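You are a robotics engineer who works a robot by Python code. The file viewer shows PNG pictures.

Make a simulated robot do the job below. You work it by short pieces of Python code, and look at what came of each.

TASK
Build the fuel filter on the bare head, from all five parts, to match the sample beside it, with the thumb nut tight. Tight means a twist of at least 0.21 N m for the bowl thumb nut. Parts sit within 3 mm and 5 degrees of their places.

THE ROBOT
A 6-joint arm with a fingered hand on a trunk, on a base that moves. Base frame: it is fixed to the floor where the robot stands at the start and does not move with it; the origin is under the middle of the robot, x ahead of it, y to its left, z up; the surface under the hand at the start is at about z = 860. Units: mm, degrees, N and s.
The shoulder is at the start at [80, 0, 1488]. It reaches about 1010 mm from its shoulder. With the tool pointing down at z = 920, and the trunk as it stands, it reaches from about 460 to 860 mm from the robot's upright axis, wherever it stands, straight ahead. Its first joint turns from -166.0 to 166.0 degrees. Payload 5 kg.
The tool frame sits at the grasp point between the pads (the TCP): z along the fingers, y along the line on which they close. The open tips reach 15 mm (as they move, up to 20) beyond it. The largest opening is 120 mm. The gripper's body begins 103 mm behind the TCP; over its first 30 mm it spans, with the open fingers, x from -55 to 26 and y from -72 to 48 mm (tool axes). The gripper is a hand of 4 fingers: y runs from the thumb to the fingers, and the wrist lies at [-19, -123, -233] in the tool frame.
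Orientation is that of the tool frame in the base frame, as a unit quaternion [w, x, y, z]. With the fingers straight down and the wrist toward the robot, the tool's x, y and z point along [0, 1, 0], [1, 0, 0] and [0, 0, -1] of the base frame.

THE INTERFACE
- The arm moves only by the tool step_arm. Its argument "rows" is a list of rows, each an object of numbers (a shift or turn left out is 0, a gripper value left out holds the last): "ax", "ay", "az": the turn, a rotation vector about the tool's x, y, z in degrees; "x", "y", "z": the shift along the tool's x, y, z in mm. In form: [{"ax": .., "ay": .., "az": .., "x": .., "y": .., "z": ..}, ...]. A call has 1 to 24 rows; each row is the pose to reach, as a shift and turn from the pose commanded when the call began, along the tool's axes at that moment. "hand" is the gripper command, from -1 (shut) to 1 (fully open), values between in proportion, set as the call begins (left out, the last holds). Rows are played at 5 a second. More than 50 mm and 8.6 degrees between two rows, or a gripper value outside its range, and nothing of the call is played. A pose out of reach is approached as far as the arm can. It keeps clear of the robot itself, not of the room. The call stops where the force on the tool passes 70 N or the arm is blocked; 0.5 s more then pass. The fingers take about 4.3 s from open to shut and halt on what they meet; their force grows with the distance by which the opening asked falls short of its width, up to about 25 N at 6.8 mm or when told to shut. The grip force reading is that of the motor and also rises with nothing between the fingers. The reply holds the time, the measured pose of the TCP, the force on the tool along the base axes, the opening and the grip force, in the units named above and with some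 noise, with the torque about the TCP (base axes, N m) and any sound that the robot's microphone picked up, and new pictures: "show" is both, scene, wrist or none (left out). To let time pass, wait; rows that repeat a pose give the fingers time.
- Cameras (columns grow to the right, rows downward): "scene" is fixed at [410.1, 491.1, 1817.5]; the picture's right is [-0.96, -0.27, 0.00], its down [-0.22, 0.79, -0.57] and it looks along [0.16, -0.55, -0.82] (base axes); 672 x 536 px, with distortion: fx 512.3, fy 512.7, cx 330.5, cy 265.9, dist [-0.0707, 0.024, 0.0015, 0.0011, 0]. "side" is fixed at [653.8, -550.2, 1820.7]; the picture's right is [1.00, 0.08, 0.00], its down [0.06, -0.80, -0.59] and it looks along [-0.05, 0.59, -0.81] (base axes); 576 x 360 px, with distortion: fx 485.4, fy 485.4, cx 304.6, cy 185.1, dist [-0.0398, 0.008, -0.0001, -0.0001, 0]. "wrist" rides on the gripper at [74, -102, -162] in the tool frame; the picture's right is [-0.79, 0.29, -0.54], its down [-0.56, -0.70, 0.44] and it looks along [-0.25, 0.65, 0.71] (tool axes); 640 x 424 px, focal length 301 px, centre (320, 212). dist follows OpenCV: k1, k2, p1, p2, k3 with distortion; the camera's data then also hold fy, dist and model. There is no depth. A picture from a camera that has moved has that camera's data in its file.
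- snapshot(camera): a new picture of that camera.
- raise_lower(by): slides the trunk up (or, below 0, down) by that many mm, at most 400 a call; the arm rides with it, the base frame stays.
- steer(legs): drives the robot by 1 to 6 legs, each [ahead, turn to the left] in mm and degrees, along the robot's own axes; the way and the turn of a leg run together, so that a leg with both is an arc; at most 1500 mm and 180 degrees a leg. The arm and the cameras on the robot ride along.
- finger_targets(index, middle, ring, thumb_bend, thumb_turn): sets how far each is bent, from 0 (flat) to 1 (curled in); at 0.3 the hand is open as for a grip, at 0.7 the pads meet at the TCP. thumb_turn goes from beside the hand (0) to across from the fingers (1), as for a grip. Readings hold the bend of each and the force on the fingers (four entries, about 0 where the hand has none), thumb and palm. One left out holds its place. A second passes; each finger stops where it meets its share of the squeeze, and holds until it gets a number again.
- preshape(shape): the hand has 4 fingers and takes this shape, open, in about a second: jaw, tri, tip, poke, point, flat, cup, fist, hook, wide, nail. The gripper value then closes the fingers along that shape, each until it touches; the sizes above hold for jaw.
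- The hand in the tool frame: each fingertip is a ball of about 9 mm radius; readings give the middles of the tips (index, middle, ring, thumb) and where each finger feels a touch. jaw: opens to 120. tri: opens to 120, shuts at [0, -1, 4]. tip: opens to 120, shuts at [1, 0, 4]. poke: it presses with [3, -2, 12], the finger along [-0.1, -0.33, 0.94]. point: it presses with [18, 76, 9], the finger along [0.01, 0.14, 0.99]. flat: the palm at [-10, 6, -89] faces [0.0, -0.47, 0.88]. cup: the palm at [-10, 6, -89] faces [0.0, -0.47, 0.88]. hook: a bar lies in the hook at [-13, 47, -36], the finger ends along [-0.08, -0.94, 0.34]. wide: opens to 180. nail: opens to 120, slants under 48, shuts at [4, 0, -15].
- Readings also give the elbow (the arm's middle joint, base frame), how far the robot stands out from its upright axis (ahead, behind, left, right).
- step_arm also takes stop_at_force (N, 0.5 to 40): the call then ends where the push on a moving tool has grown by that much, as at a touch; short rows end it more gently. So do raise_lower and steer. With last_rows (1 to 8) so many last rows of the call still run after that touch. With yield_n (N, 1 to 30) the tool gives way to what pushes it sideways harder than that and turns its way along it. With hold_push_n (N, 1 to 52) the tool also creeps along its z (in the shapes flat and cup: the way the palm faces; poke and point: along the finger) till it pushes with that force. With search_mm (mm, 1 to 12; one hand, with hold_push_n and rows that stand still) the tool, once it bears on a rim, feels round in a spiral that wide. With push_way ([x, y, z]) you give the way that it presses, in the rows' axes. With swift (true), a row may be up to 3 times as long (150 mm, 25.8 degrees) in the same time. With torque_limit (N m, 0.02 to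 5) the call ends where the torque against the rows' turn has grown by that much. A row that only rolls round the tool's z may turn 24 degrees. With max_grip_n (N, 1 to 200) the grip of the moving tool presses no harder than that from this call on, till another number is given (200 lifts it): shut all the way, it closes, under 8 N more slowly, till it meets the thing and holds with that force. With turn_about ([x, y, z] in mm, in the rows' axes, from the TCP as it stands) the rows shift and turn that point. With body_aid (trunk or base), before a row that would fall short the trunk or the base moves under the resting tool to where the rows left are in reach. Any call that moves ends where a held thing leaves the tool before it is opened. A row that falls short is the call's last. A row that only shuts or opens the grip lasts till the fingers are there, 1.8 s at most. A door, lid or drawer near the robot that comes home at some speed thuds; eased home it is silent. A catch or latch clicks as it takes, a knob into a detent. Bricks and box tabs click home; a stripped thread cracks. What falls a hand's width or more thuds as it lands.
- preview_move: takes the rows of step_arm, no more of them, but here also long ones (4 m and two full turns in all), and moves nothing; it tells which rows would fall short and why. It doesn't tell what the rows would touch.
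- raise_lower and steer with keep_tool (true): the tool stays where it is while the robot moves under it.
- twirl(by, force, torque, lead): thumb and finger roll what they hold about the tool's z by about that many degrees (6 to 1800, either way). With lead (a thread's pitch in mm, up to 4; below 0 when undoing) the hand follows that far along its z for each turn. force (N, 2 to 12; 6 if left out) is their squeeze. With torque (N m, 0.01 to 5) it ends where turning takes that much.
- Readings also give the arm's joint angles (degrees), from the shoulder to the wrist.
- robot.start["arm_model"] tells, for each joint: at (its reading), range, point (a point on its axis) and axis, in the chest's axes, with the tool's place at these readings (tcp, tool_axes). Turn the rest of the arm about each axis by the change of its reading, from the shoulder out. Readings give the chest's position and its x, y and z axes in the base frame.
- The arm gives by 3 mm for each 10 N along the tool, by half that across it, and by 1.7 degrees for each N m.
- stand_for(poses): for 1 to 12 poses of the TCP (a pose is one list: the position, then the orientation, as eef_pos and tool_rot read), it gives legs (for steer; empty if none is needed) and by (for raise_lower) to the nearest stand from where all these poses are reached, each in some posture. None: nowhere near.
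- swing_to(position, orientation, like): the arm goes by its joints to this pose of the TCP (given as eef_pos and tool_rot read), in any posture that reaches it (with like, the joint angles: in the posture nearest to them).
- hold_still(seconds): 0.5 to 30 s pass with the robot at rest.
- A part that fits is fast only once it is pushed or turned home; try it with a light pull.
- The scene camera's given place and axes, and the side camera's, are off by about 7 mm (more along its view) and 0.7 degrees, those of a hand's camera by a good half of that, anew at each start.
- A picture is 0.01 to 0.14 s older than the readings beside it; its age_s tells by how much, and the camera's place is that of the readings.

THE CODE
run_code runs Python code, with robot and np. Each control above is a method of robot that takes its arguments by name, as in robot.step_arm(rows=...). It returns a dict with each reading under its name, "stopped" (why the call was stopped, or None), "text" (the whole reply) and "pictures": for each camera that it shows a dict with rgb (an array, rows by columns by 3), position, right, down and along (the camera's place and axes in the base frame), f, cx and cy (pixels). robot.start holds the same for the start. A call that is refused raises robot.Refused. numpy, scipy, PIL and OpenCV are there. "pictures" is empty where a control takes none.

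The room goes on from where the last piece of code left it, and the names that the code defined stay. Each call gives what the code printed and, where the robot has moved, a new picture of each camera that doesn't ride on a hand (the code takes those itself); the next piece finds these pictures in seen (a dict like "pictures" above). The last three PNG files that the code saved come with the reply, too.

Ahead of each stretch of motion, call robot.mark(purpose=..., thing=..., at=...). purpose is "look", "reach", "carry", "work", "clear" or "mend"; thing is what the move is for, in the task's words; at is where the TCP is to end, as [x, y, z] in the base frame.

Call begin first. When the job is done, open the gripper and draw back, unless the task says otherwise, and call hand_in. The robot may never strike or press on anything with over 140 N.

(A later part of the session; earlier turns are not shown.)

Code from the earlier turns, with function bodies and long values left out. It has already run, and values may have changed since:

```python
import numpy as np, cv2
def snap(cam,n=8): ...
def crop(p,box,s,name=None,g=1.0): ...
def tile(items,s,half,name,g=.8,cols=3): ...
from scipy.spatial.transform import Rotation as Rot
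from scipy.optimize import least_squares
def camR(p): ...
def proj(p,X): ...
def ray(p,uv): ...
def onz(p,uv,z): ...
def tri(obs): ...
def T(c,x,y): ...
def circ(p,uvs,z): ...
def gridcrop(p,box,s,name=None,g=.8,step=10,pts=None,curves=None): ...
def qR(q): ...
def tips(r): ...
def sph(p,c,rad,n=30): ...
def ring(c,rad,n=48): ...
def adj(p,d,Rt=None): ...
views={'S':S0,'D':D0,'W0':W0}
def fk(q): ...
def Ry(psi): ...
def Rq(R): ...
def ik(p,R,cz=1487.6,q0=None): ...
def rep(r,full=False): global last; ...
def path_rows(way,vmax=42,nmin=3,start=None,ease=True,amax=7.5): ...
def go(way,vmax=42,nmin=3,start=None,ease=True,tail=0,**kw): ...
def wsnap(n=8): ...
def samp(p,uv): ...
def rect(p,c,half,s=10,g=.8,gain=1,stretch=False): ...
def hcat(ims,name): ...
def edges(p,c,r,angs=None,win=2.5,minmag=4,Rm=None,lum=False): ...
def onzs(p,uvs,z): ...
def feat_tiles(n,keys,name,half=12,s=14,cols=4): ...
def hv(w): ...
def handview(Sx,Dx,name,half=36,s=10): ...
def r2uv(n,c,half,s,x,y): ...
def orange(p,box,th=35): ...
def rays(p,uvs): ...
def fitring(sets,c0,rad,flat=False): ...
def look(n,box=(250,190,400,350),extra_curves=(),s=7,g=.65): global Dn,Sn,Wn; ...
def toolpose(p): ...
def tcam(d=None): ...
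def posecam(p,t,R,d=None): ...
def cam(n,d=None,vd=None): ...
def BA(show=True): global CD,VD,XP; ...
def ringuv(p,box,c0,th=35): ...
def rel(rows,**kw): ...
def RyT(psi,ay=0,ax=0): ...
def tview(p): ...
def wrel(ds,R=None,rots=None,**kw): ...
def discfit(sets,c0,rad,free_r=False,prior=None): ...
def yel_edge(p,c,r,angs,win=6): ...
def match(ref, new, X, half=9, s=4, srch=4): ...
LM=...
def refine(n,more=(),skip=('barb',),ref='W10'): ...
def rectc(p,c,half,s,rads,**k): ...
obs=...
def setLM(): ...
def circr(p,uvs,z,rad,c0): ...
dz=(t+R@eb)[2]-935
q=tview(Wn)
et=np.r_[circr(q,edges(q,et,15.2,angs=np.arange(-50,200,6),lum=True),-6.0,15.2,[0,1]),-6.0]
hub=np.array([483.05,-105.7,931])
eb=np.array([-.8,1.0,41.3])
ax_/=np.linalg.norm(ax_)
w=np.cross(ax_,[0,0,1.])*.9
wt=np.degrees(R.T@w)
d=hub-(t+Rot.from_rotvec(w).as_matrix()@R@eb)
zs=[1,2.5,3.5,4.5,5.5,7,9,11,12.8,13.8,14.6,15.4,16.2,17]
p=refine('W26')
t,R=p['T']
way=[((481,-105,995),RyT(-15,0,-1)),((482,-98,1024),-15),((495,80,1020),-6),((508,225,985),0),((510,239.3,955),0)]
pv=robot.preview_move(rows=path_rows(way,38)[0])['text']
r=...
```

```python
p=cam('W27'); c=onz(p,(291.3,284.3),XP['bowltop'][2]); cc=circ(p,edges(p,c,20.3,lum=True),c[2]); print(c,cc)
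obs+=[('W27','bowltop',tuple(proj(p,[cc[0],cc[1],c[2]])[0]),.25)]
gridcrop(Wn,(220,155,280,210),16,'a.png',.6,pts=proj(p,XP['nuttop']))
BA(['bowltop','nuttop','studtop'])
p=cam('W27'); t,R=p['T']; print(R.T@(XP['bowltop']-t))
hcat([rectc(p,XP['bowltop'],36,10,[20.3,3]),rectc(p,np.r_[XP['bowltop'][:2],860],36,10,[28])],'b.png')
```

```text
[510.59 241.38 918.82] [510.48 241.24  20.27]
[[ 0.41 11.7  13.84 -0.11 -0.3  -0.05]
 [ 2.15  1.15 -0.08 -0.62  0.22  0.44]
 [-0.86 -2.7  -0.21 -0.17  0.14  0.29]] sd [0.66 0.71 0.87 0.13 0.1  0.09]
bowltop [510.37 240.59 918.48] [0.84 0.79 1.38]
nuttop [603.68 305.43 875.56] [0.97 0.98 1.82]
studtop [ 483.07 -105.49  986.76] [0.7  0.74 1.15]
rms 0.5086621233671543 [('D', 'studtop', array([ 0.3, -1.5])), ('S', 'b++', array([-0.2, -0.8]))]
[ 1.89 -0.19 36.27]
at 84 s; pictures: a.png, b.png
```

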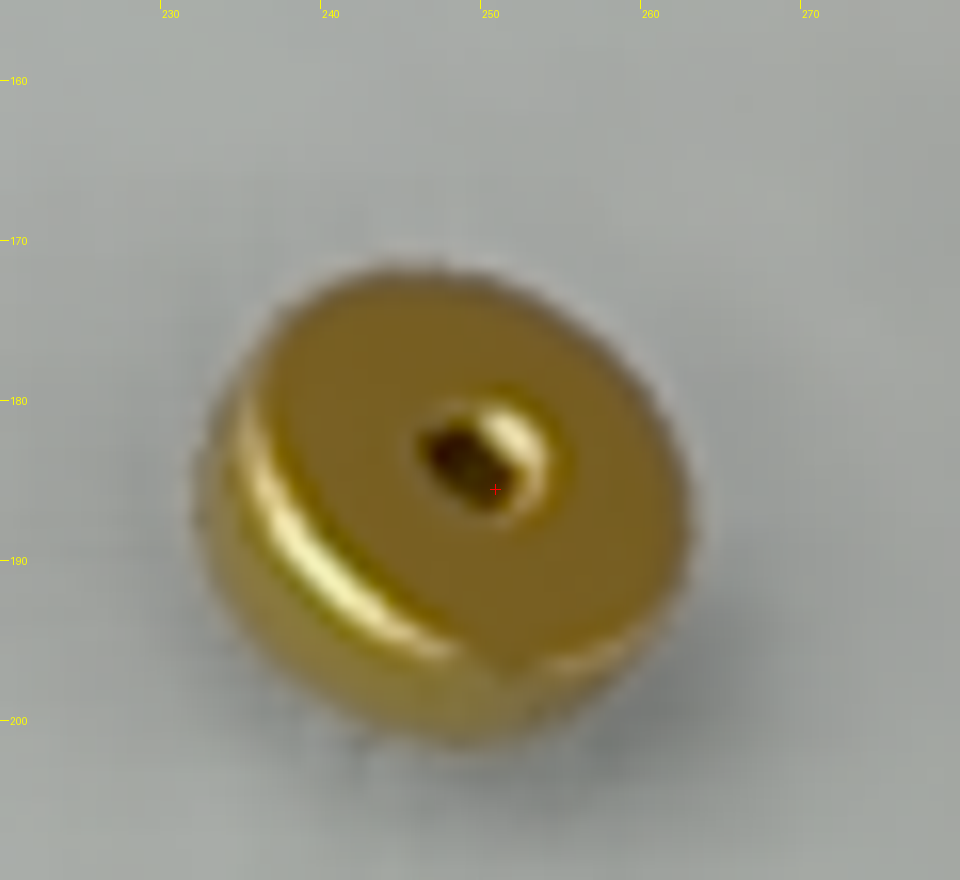

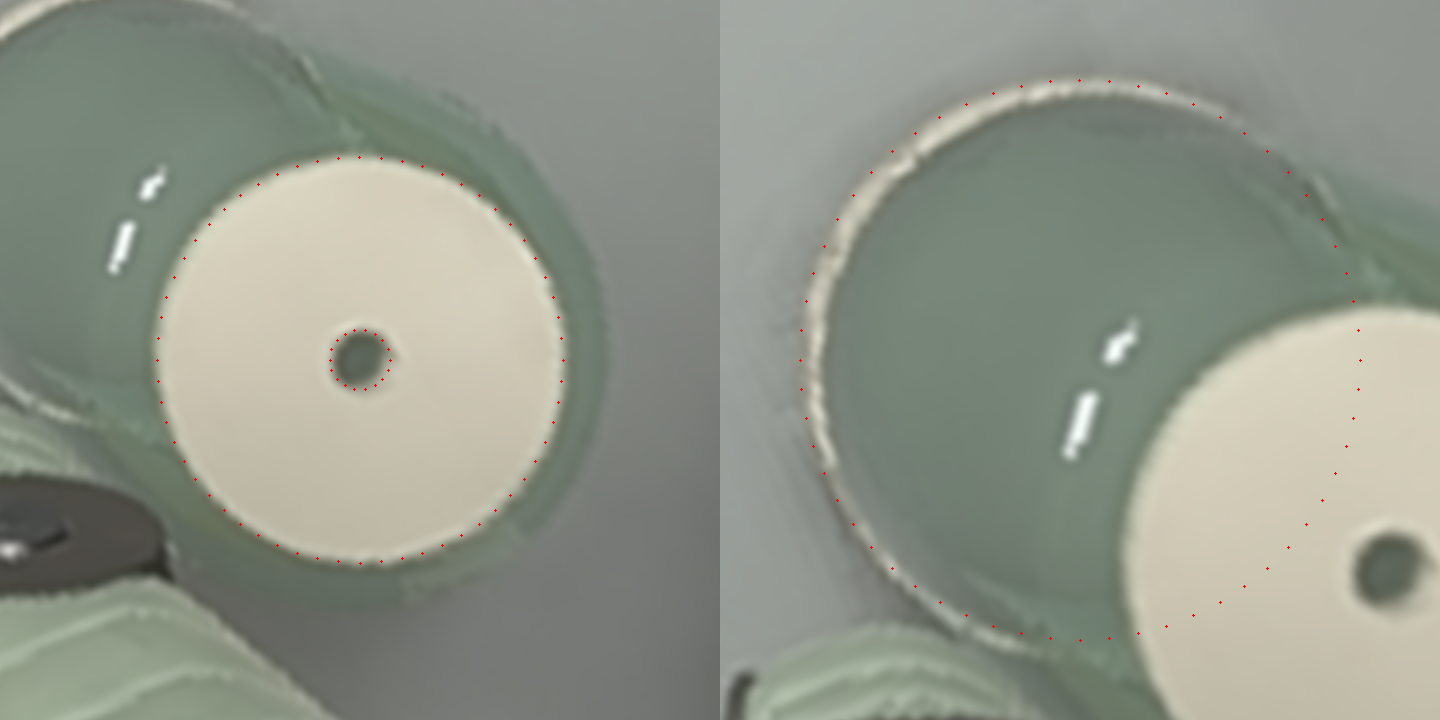

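```python
obs+=[('W27','nuttop',(250,183.7),.4)]
h=R.T@(XP['bowltop']-t); d=h-np.array([0,.7,-17]); print(d)
r=rel([(d[0]*a,d[1]*a,d[2]*b) for a,b in [(.5,.17),(1,.48),(1,.78),(1,.94),(1,1)]],hand=hv(68))
r=rel([(0,0,0)],hand=-1,max_grip_n=10)
look('W28',box=(220,190,400,370),s=6)
ok=r['finger forces'][4]>2 and 40<r['grip_width']<62
if ok:
    robot.mark(purpose='carry',thing='glass bowl',at=[483,-106,965])
    way=[((510,238,945),0),((503,170,1030),-3),((490,0,1052),-11),((483,-105.5,1043),-15)]
    pv=robot.preview_move(rows=path_rows(way,36)[0])['text']; print(pv)
    if pv.startswith('every row'):
        r=go(way,36)
        look('W29',box=(200,190,400,370),s=6)
        setLM(); p=refine('W29')
```

```text
[ 1.89 -0.89 53.27]
t 85.6 pos [508.7, 239.7, 900.5] psi -0.2 lean [ 0.16 -0.  ] F [0.1, 0.2, -0.7] Tq [0.0, -0.01, 0.02] w 68.9 gf 0.1 ff [0.0, 0.0, 0.0, 0.0, 0.0, 0.0] tips [10.9, 42.7, 4.7] [0.0, -43.5, 4.2] cz 1482.1 stop None
    {"joints allow a turn about the tool's z of": [70.0, -140.0]}
t 87.3 pos [508.6, 239.7, 900.1] psi -0.2 lean [ 0.16 -0.  ] F [0.1, 0.3, 0.6] Tq [-0.04, 0.0, 0.01] w 48.2 gf 10.2 ff [4.8, 4.9, 0.1, 0.0, 9.4, 0.2] tips [10.7, 32.1, 5.5] [0.5, -36.1, 2.8] cz 1482.1 stop None
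    {'mean force': [0.06, 0.0, 0.01], 'touch': [[8.9, 25.8, 5.4], [-8.6, 26.1, 4.9], None, [-0.9, -28.9, 4.9]], "joints allow a turn about the tool's z of": [70.0, -140.0]}
cam in tool [  76.01 -100.95 -163.49] bend [0.55, 0.54, 0.99, 0.54, 1.0] [[10.7, 32.1, 5.5], [-10.8, 31.7, 5.0], [-33.0, -7.8, -71.5], [0.5, -36.1, 2.8]]
every row is in reach
fingertips at the last pose, as now bent (base frame): [[518.0, -102.0, 1040.0], [512.0, -124.0, 1040.0], [468.0, -135.0, 1117.0], [449.0, -95.0, 1042.0]]
t 90.5 pos [483.8, -105.1, 1044.1] psi -14.9 lean [0.09 0.07] F [0.0, 0.0, -1.0] Tq [-0.04, -0.01, 0.01] w 48.1 gf 10.0 ff [4.7, 4.8, 0.0, 0.0, 9.3, 0.0] tips [10.7, 32.1, 5.5] [0.5, -36.1, 2.8] cz 1482.1 stop None
    {'touch': [[9.0, 26.5, 5.7], [-9.4, 26.2, 4.7], None, [-1.6, -28.5, 4.0]], "joints allow a turn about the tool's z of": [60.0, -60.0]}
cam in tool [  74.19 -102.5  -163.01] bend [0.55, 0.54, 1.0, 0.54, 1.0] [[10.7, 32.1, 5.5], [-10.8, 31.7, 5.0], [-33.5, -4.7, -77.9], [0.5, -36.1, 2.8]]
b++ 0.97 [ 0.04 -0.05]; b-+ 0.92 [ 0.01 -0.01]; b-- 0.95 [ 0.17 -0.01]; sb-- 0.93 [ 0.05 -0.01]; lab 0.95 [ 0.12 -0.03]; slab 0.98 [-0.06  0.06]; sb-+ 0.96 [0.03 0.03]; snut 0.96 [0.23 0.19]; 
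corr [-0.07  0.14  0.04 -0.02 -0.02 -0.01] res [ 0.01  0.07  0.08  0.02 -0.1  -0.01 -0.    0.04 -0.04  0.02  0.12 -0.02  0.03  0.01 -0.12 -0.12]
at 91 s; pictures: scene, side, a.png, c.png
```

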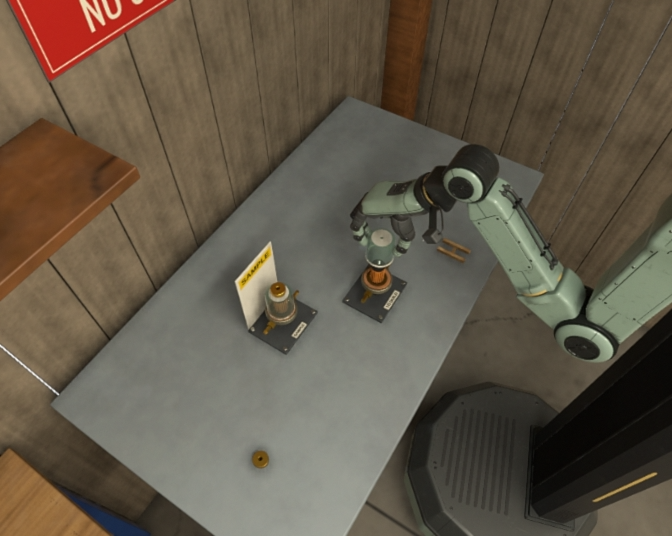

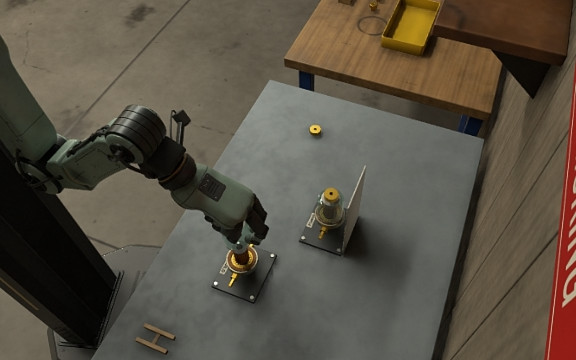

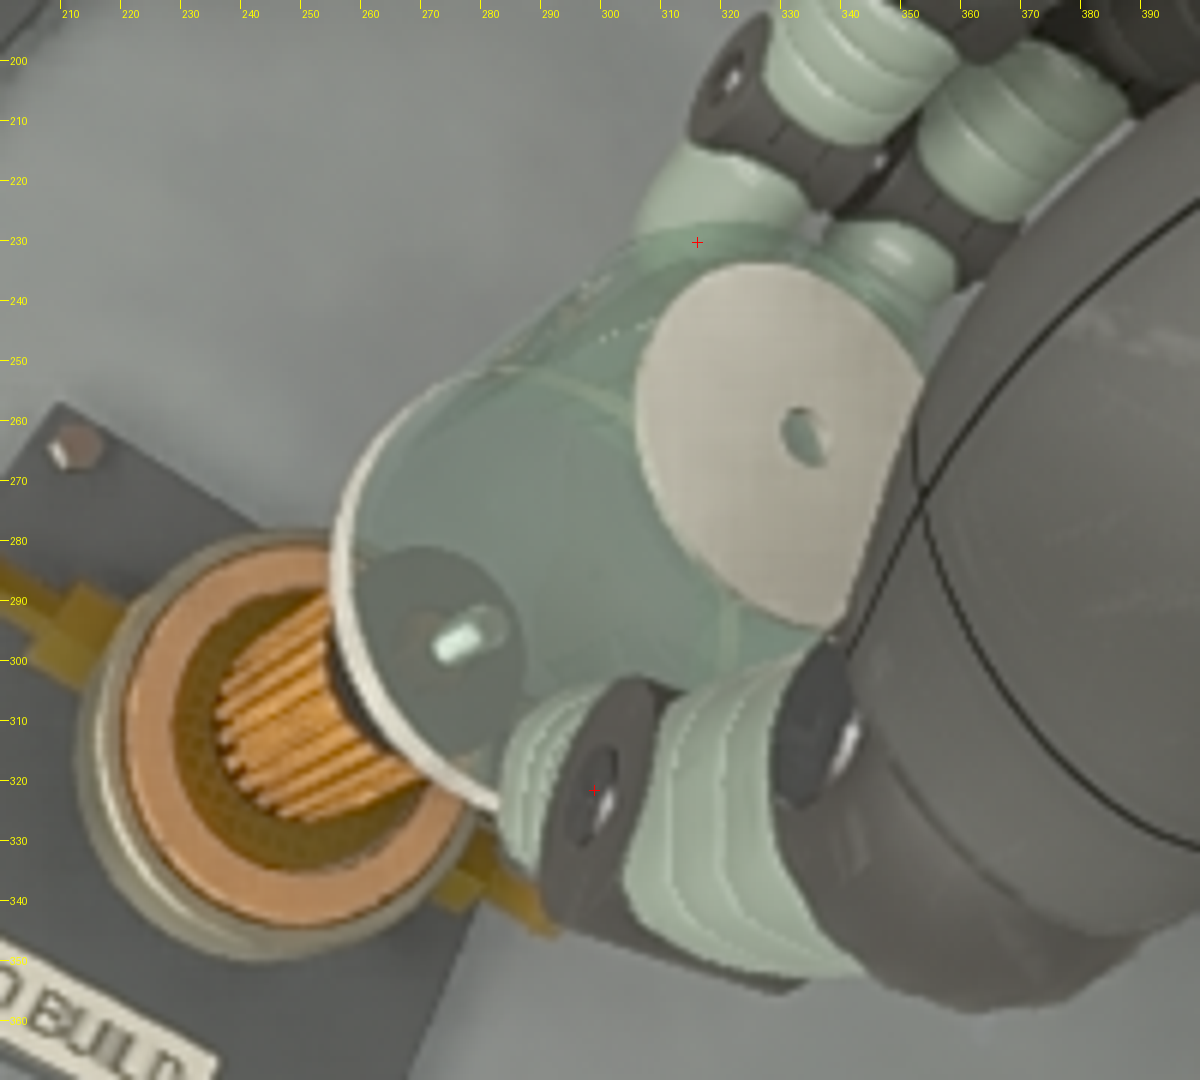

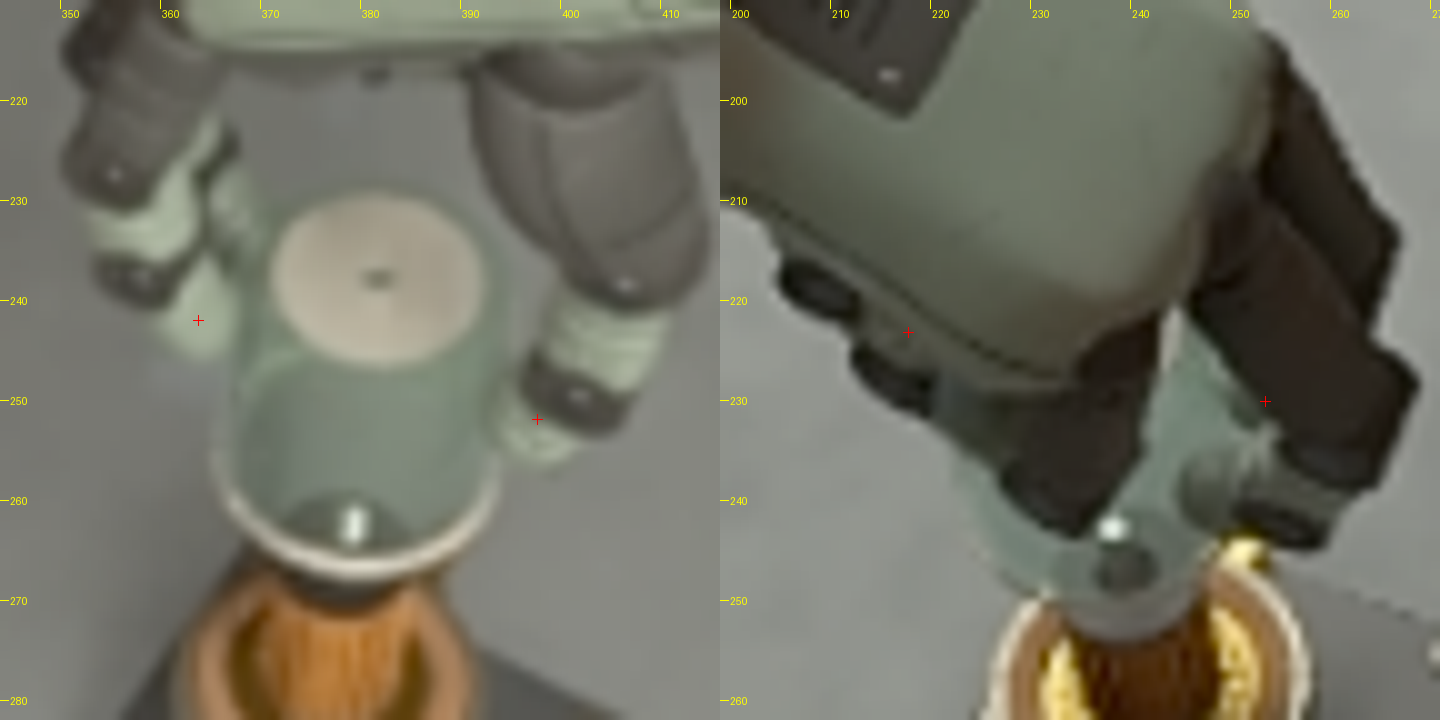

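```python
t,R=p['T']
def capfit(n,z=-17.5):
    q=tview(views[n]); c=onz(q,(334.3,262.6),z); e=edges(q,c,20.3,angs=np.arange(-85,140,5),lum=True,win=2.5)
    return np.r_[circr(q,e,z,20.3,c),z],discfit([(q,e,1)],c,20.3),e
for n in ('W28','W29'): print(n,capfit(n)[:2])
bt,_,e=capfit('W29'); Sc=cam(Sn)
es=edges(Sc,t+R@bt,20.3,lum=True,win=2); cs=circ(Sc,es,(t+R@bt)[2]); print('scene',cs,'wrist',t+R@bt)
X,_=tri([(p,proj(tcam(),bt)[0]),(Sc,proj(Sc,[cs[0],cs[1],(t+R@bt)[2]])[0])]); print('tri',X,R.T@(X-t))
print('stud seen',onz(p,(281.6,294.2),XP['studtop'][2]),XP['studtop'])
b=t+R@bt
hcat([rectc(p,b,36,10,[20.3,3]),rectc(p,b-[0,0,58.5],36,10,[28])],'b.png')
hcat([rectc(Sc,b,36,10,[20.3,3]),rectc(Sc,b-[0,0,58.5],36,10,[28])],'a.png')
```

```text
W28 (array([  0.18,  -1.12, -17.5 ]), (array([-4.64,  8.29, -5.04]), array([-2.48,  5.29]), np.float64(20.299992744682747), np.float64(0.2467704225149521)))
W29 (array([  0.05,  -1.17, -17.5 ]), (array([-5.28,  9.23, -3.7 ]), array([-1.88,  5.93]), np.float64(20.299992811587913), np.float64(0.22300425878811225)))
scene [ 483.91 -104.08   20.3 ] wrist [ 482.52 -104.39 1062.07]
tri [ 484.18 -106.36 1059.15] [ -1.43   0.94 -14.58]
stud seen [ 482.85 -105.57  986.76] [ 483.07 -105.49  986.76]
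at 91 s; pictures: b.png, a.png
```

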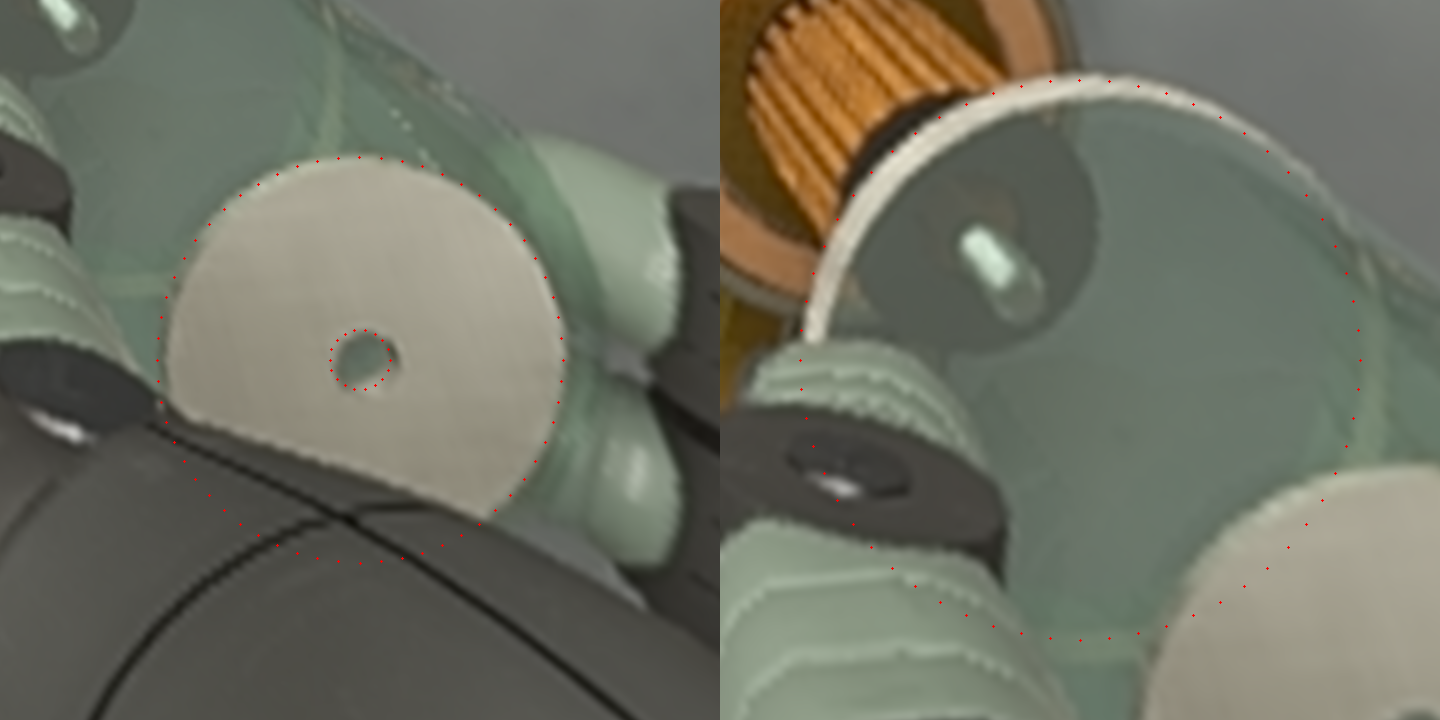

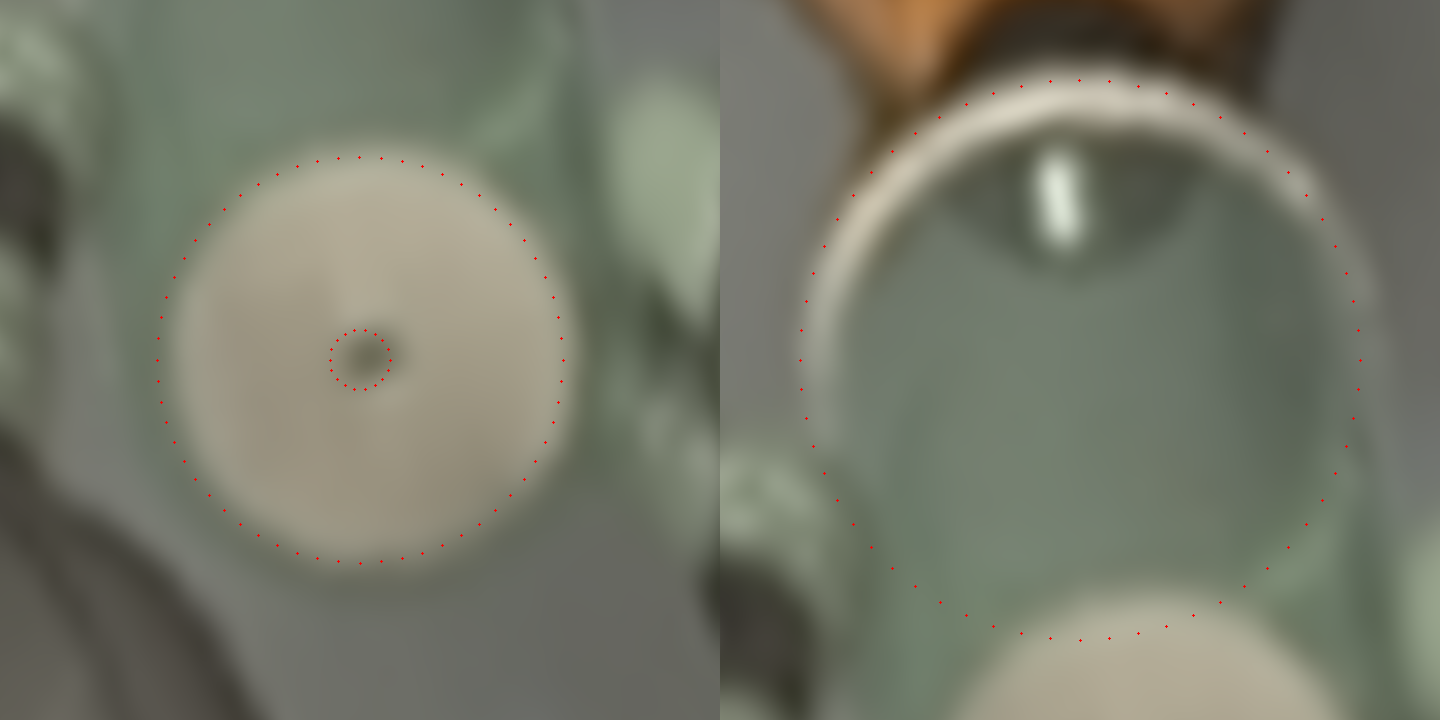

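```python
bt=onz(tcam(),proj(p,b+[.35,0,0])[0],-16.7); b=t+R@bt; print(bt,b)
d=np.array([482.95,-105.5,993])-b; dz=-d[2]
zs=[3,8,13,18,23,28,33,38,43,48,53,58,62,dz-3,dz-1.2,dz]
r=wrel([(d[0]*min(1,z/8),d[1]*min(1,z/8),-z) for z in zs],R,stop_at_force=2.5)
look('W30',box=(220,200,380,350),s=7)
p=refine('W30'); t,R=p['T']; b=t+R@bt; print('cap',b,capfit('W30')[0]); Sc=cam(Sn)
print('scene',circ(Sc,edges(Sc,b,20.3,lum=True,win=2),b[2]))
Se=cam(views['W27']['S']); c=np.array([483.2,-105.6,968.4]); print('scene el top',circ(Se,edges(Se,c,15,lum=True,win=2),968.4))
pe=cam('W29'); print('wrist el top',circ(pe,edges(pe,c,15.2,angs=np.arange(-110,60,6),lum=True,win=1.5,minmag=2),968.4))
c=np.r_[482.95,-105.5,b[2]]
hcat([rectc(p,c,24,15,[20.3,3]),rectc(Sc,c,24,15,[20.3,3])],'b.png')
```

```text
[ -0.26  -0.26 -16.7 ] [ 483.33 -104.93 1061.27]
t 94.2 pos [482.5, -106.0, 976.2] psi -14.9 lean [ 0.07 -0.09] F [-0.4, -0.3, -0.6] Tq [-0.01, -0.01, -0.01] w 48.2 gf 10.6 ff [4.5, 5.2, 0.1, 0.0, 9.8, 0.1] tips [10.7, 32.1, 5.5] [0.5, -36.1, 2.8] cz 1482.1 stop None
    {'touch': [[9.0, 24.4, 5.1], [-9.2, 26.3, 4.3], None, [-1.4, -28.3, 3.6]], "joints allow a turn about the tool's z of": [70.0, -80.0]}
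cam in tool [  74.87 -101.3  -161.45] bend [0.55, 0.55, 1.0, 0.54, 1.0] [[10.7, 32.1, 5.5], [-10.8, 31.7, 5.0], [-33.5, -4.7, -77.9], [0.5, -36.1, 2.8]]
b++ 0.95 [-0.25  0.63]; b-+ 0.94 [-0.52  0.95]; b-- 0.94 [-0.11  0.86]; sb-- 0.93 [-0.36  0.54]; lab 0.97 [-0.18  0.91]; slab 0.98 [-0.35  0.27]; sb-+ 0.97 [-0.45  0.34]; 
corr [ 0.62 -0.05 -0.06 -0.03 -0.03 -0.01] res [ 0.01 -0.06  0.13 -0.09 -0.04  0.02  0.06 -0.09 -0.08 -0.04 -0.04  0.14 -0.04  0.03]
cap [ 483.25 -105.85  992.66] [  0.01  -1.19 -17.5 ]
scene [ 483.91 -105.6    20.39]
scene el top [ 484.2  -104.58   14.92]
wrist el top [ 483.38 -105.25   15.52]
at 94 s; pictures: scene, side, a.png, c.png, b.png
```

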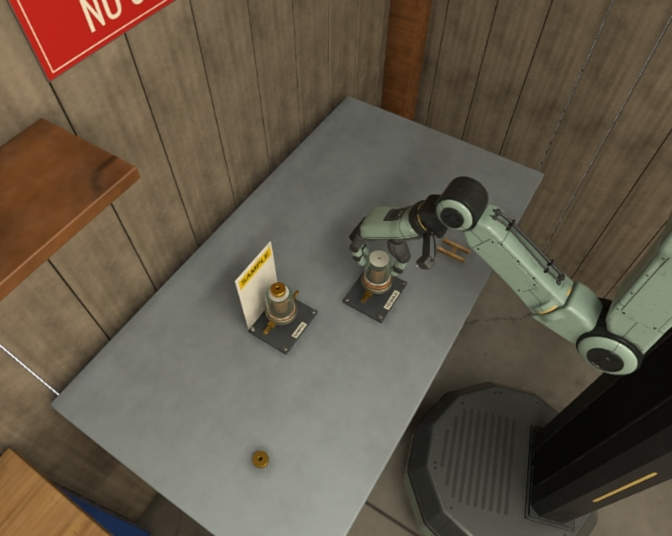

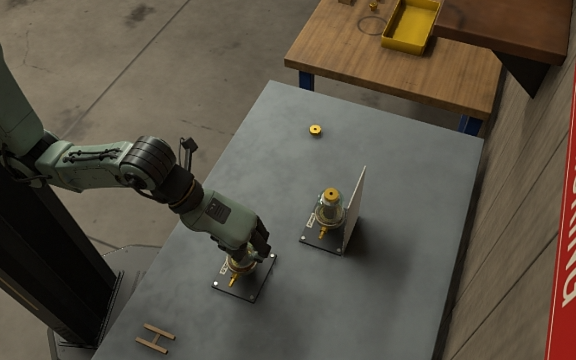

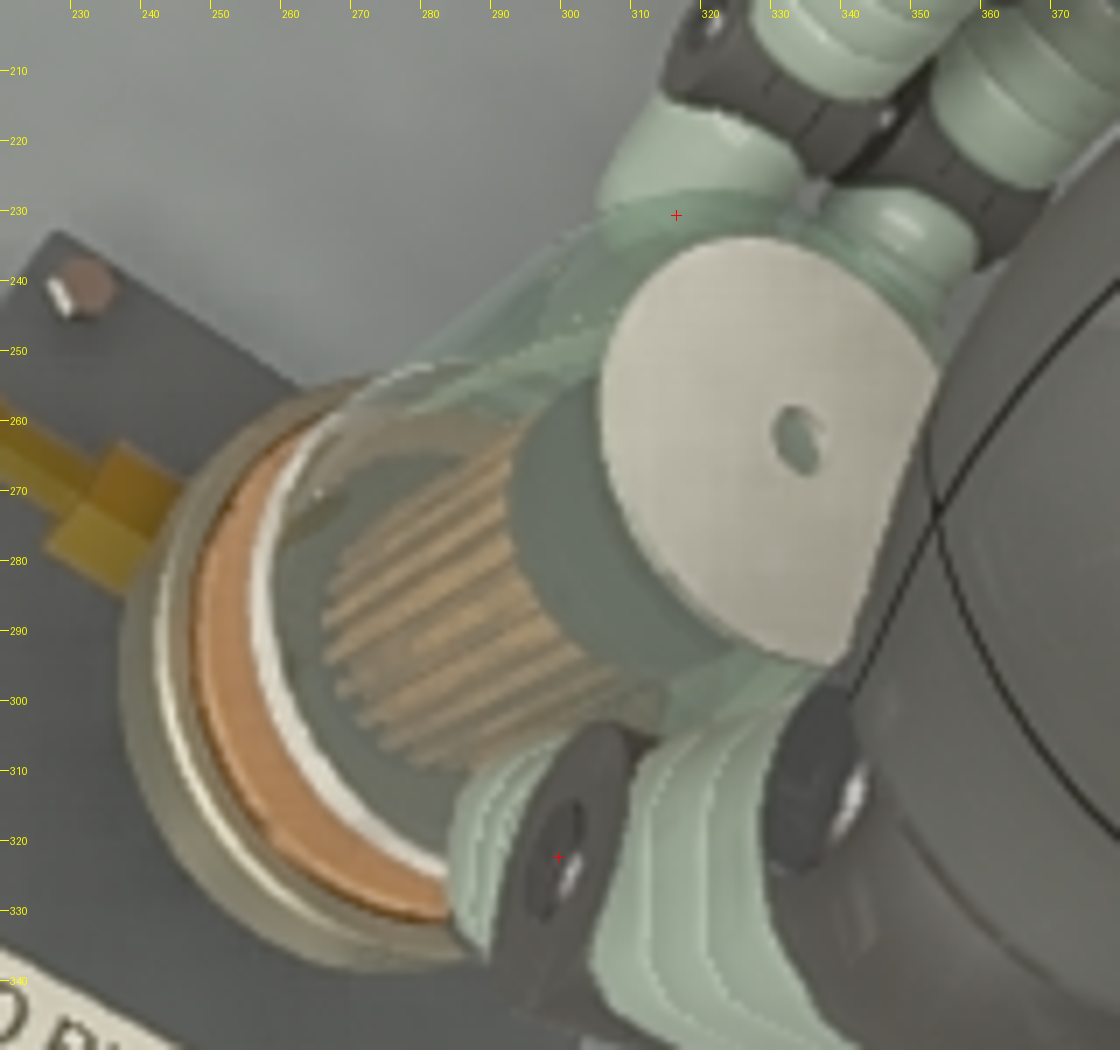

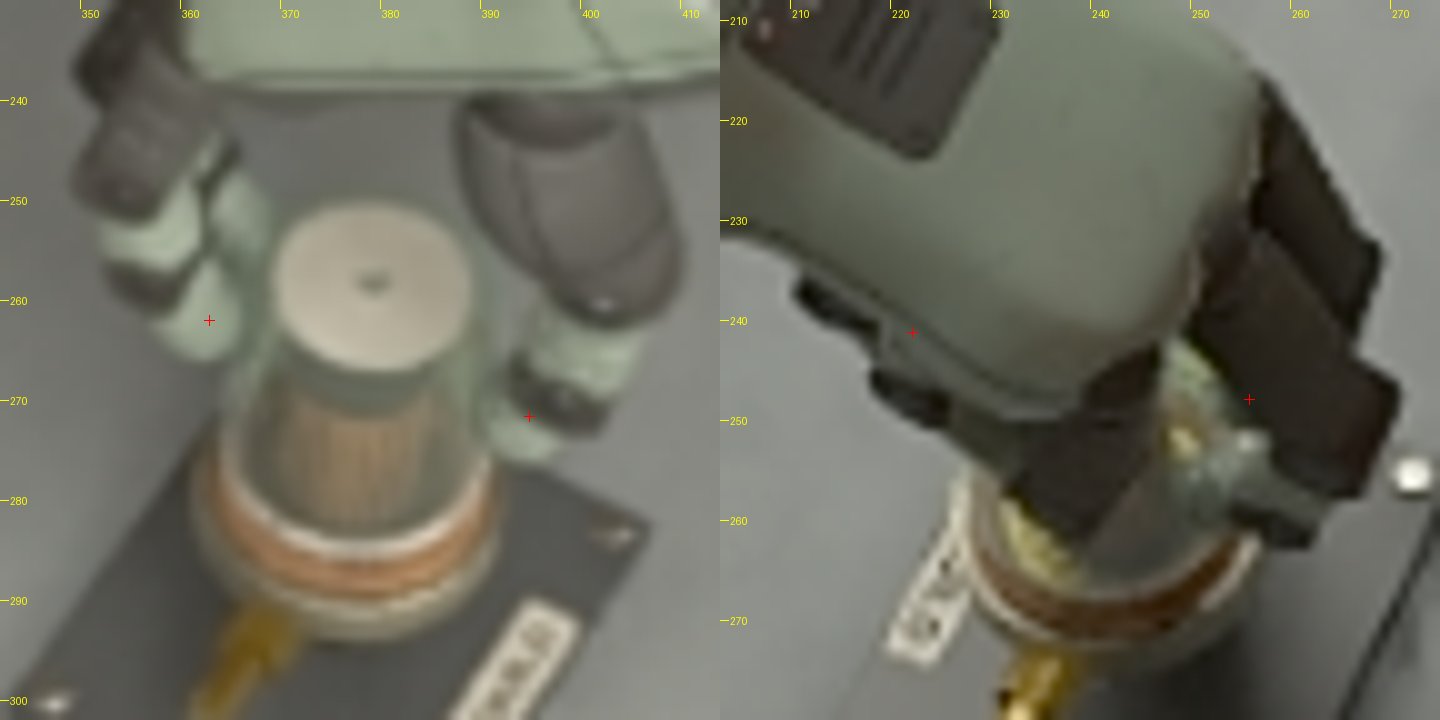

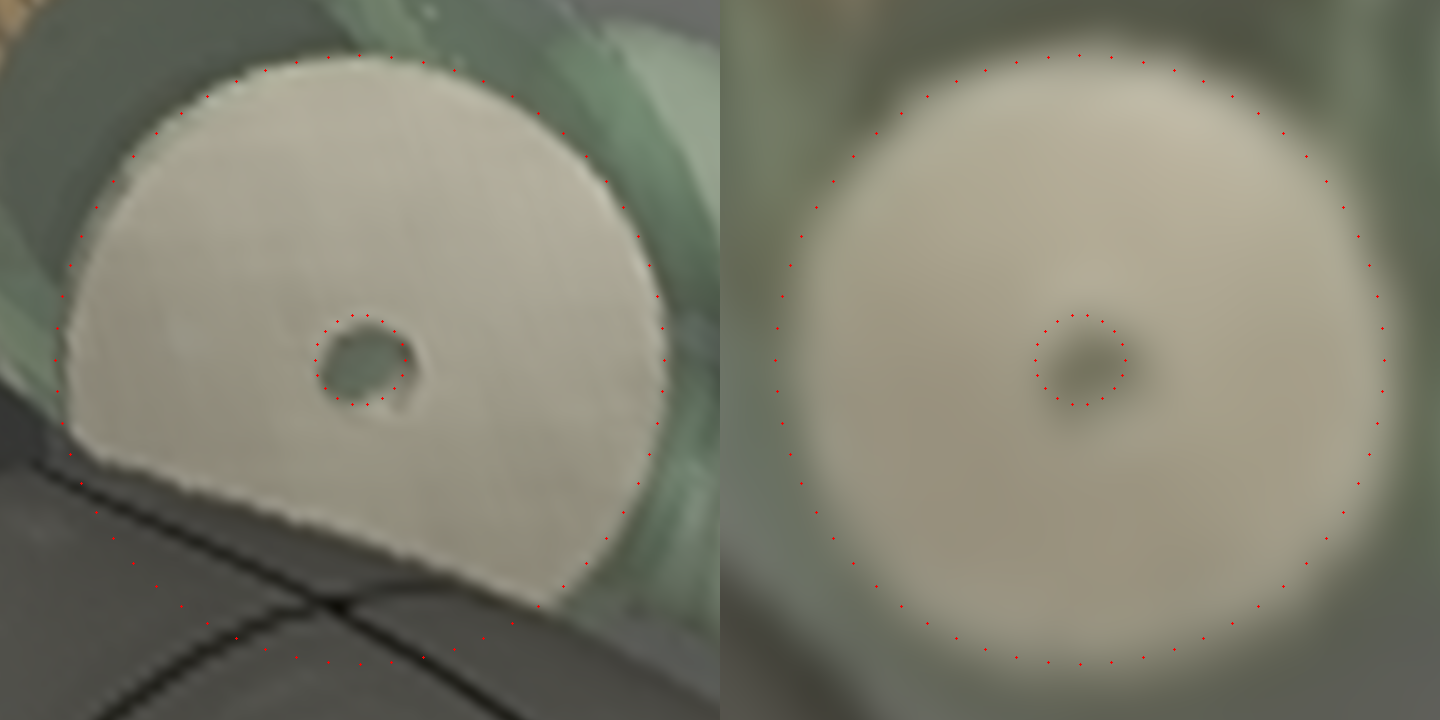

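```python
zs=[.8,2,3.2,4.4,5.6,7,8.5,9.8,10.8,11.6,12.4,13.2,14,14.8]
r=wrel([(-.45,.6,-z) for z in zs],R,stop_at_force=3)
look('W31',box=(220,200,380,350),s=7)
p=refine('W31'); t,R=p['T']; b=t+R@bt; print('cap',b,capfit('W31')[0])
hcat([rectc(p,[482.95,-105.5,923],36,10,[28,29.2]),rectc(p,[482.95,-105.5,981.5],24,15,[20.3,3])],'b.png')
```

```text
t 97.4 pos [482.6, -105.2, 965.9] psi -14.9 lean [ 0.14 -0.18] F [0.3, 0.9, 0.8] Tq [0.0, -0.02, 0.0] w 48.5 gf 9.4 ff [4.9, 5.2, 0.0, 0.0, 9.6, 0.0] tips [10.7, 32.1, 5.5] [1.6, -35.6, 3.6] cz 1482.1 stop stopped in row 13: the force on the tool changed by as much as was asked; the commanded pose now lies on the row's line, as far along as the tool got
    {'touch': [[9.2, 24.5, 5.1], [-9.4, 25.8, 4.1], None, [-0.2, -29.0, 3.7]], "joints allow a turn about the tool's z of": [70.0, -80.0], 'stopped in row 13': "the force on the tool changed by as much as was asked; the commanded pose now lies on the row's line, as far along as the tool got"}
cam in tool [  74.57 -101.43 -160.7 ] bend [0.55, 0.55, 1.0, 0.54, 1.0] [[10.7, 32.1, 5.5], [-10.5, 31.8, 3.5], [-33.5, -4.7, -77.9], [1.6, -35.6, 3.6]]
b++ 0.92 [-0.01  0.29]; b-+ 0.93 [-0.22  0.75]; b-- 0.94 [0.12 0.49]; sb-- 0.92 [-0.24  0.36]; lab 0.97 [0.18 0.69]; slab 0.98 [-0.17  0.13]; sb-+ 0.96 [-0.22  0.16]; 
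corr [ 0.42  0.07 -0.16 -0.01 -0.01 -0.03] res [-0.02  0.07  0.14 -0.15 -0.01  0.08  0.13 -0.1  -0.15 -0.1  -0.03  0.11 -0.08  0.04]
cap [ 483.03 -104.98  981.92] [  0.41  -1.48 -17.5 ]
at 97 s; pictures: scene, side, a.png, c.png, b.png
```

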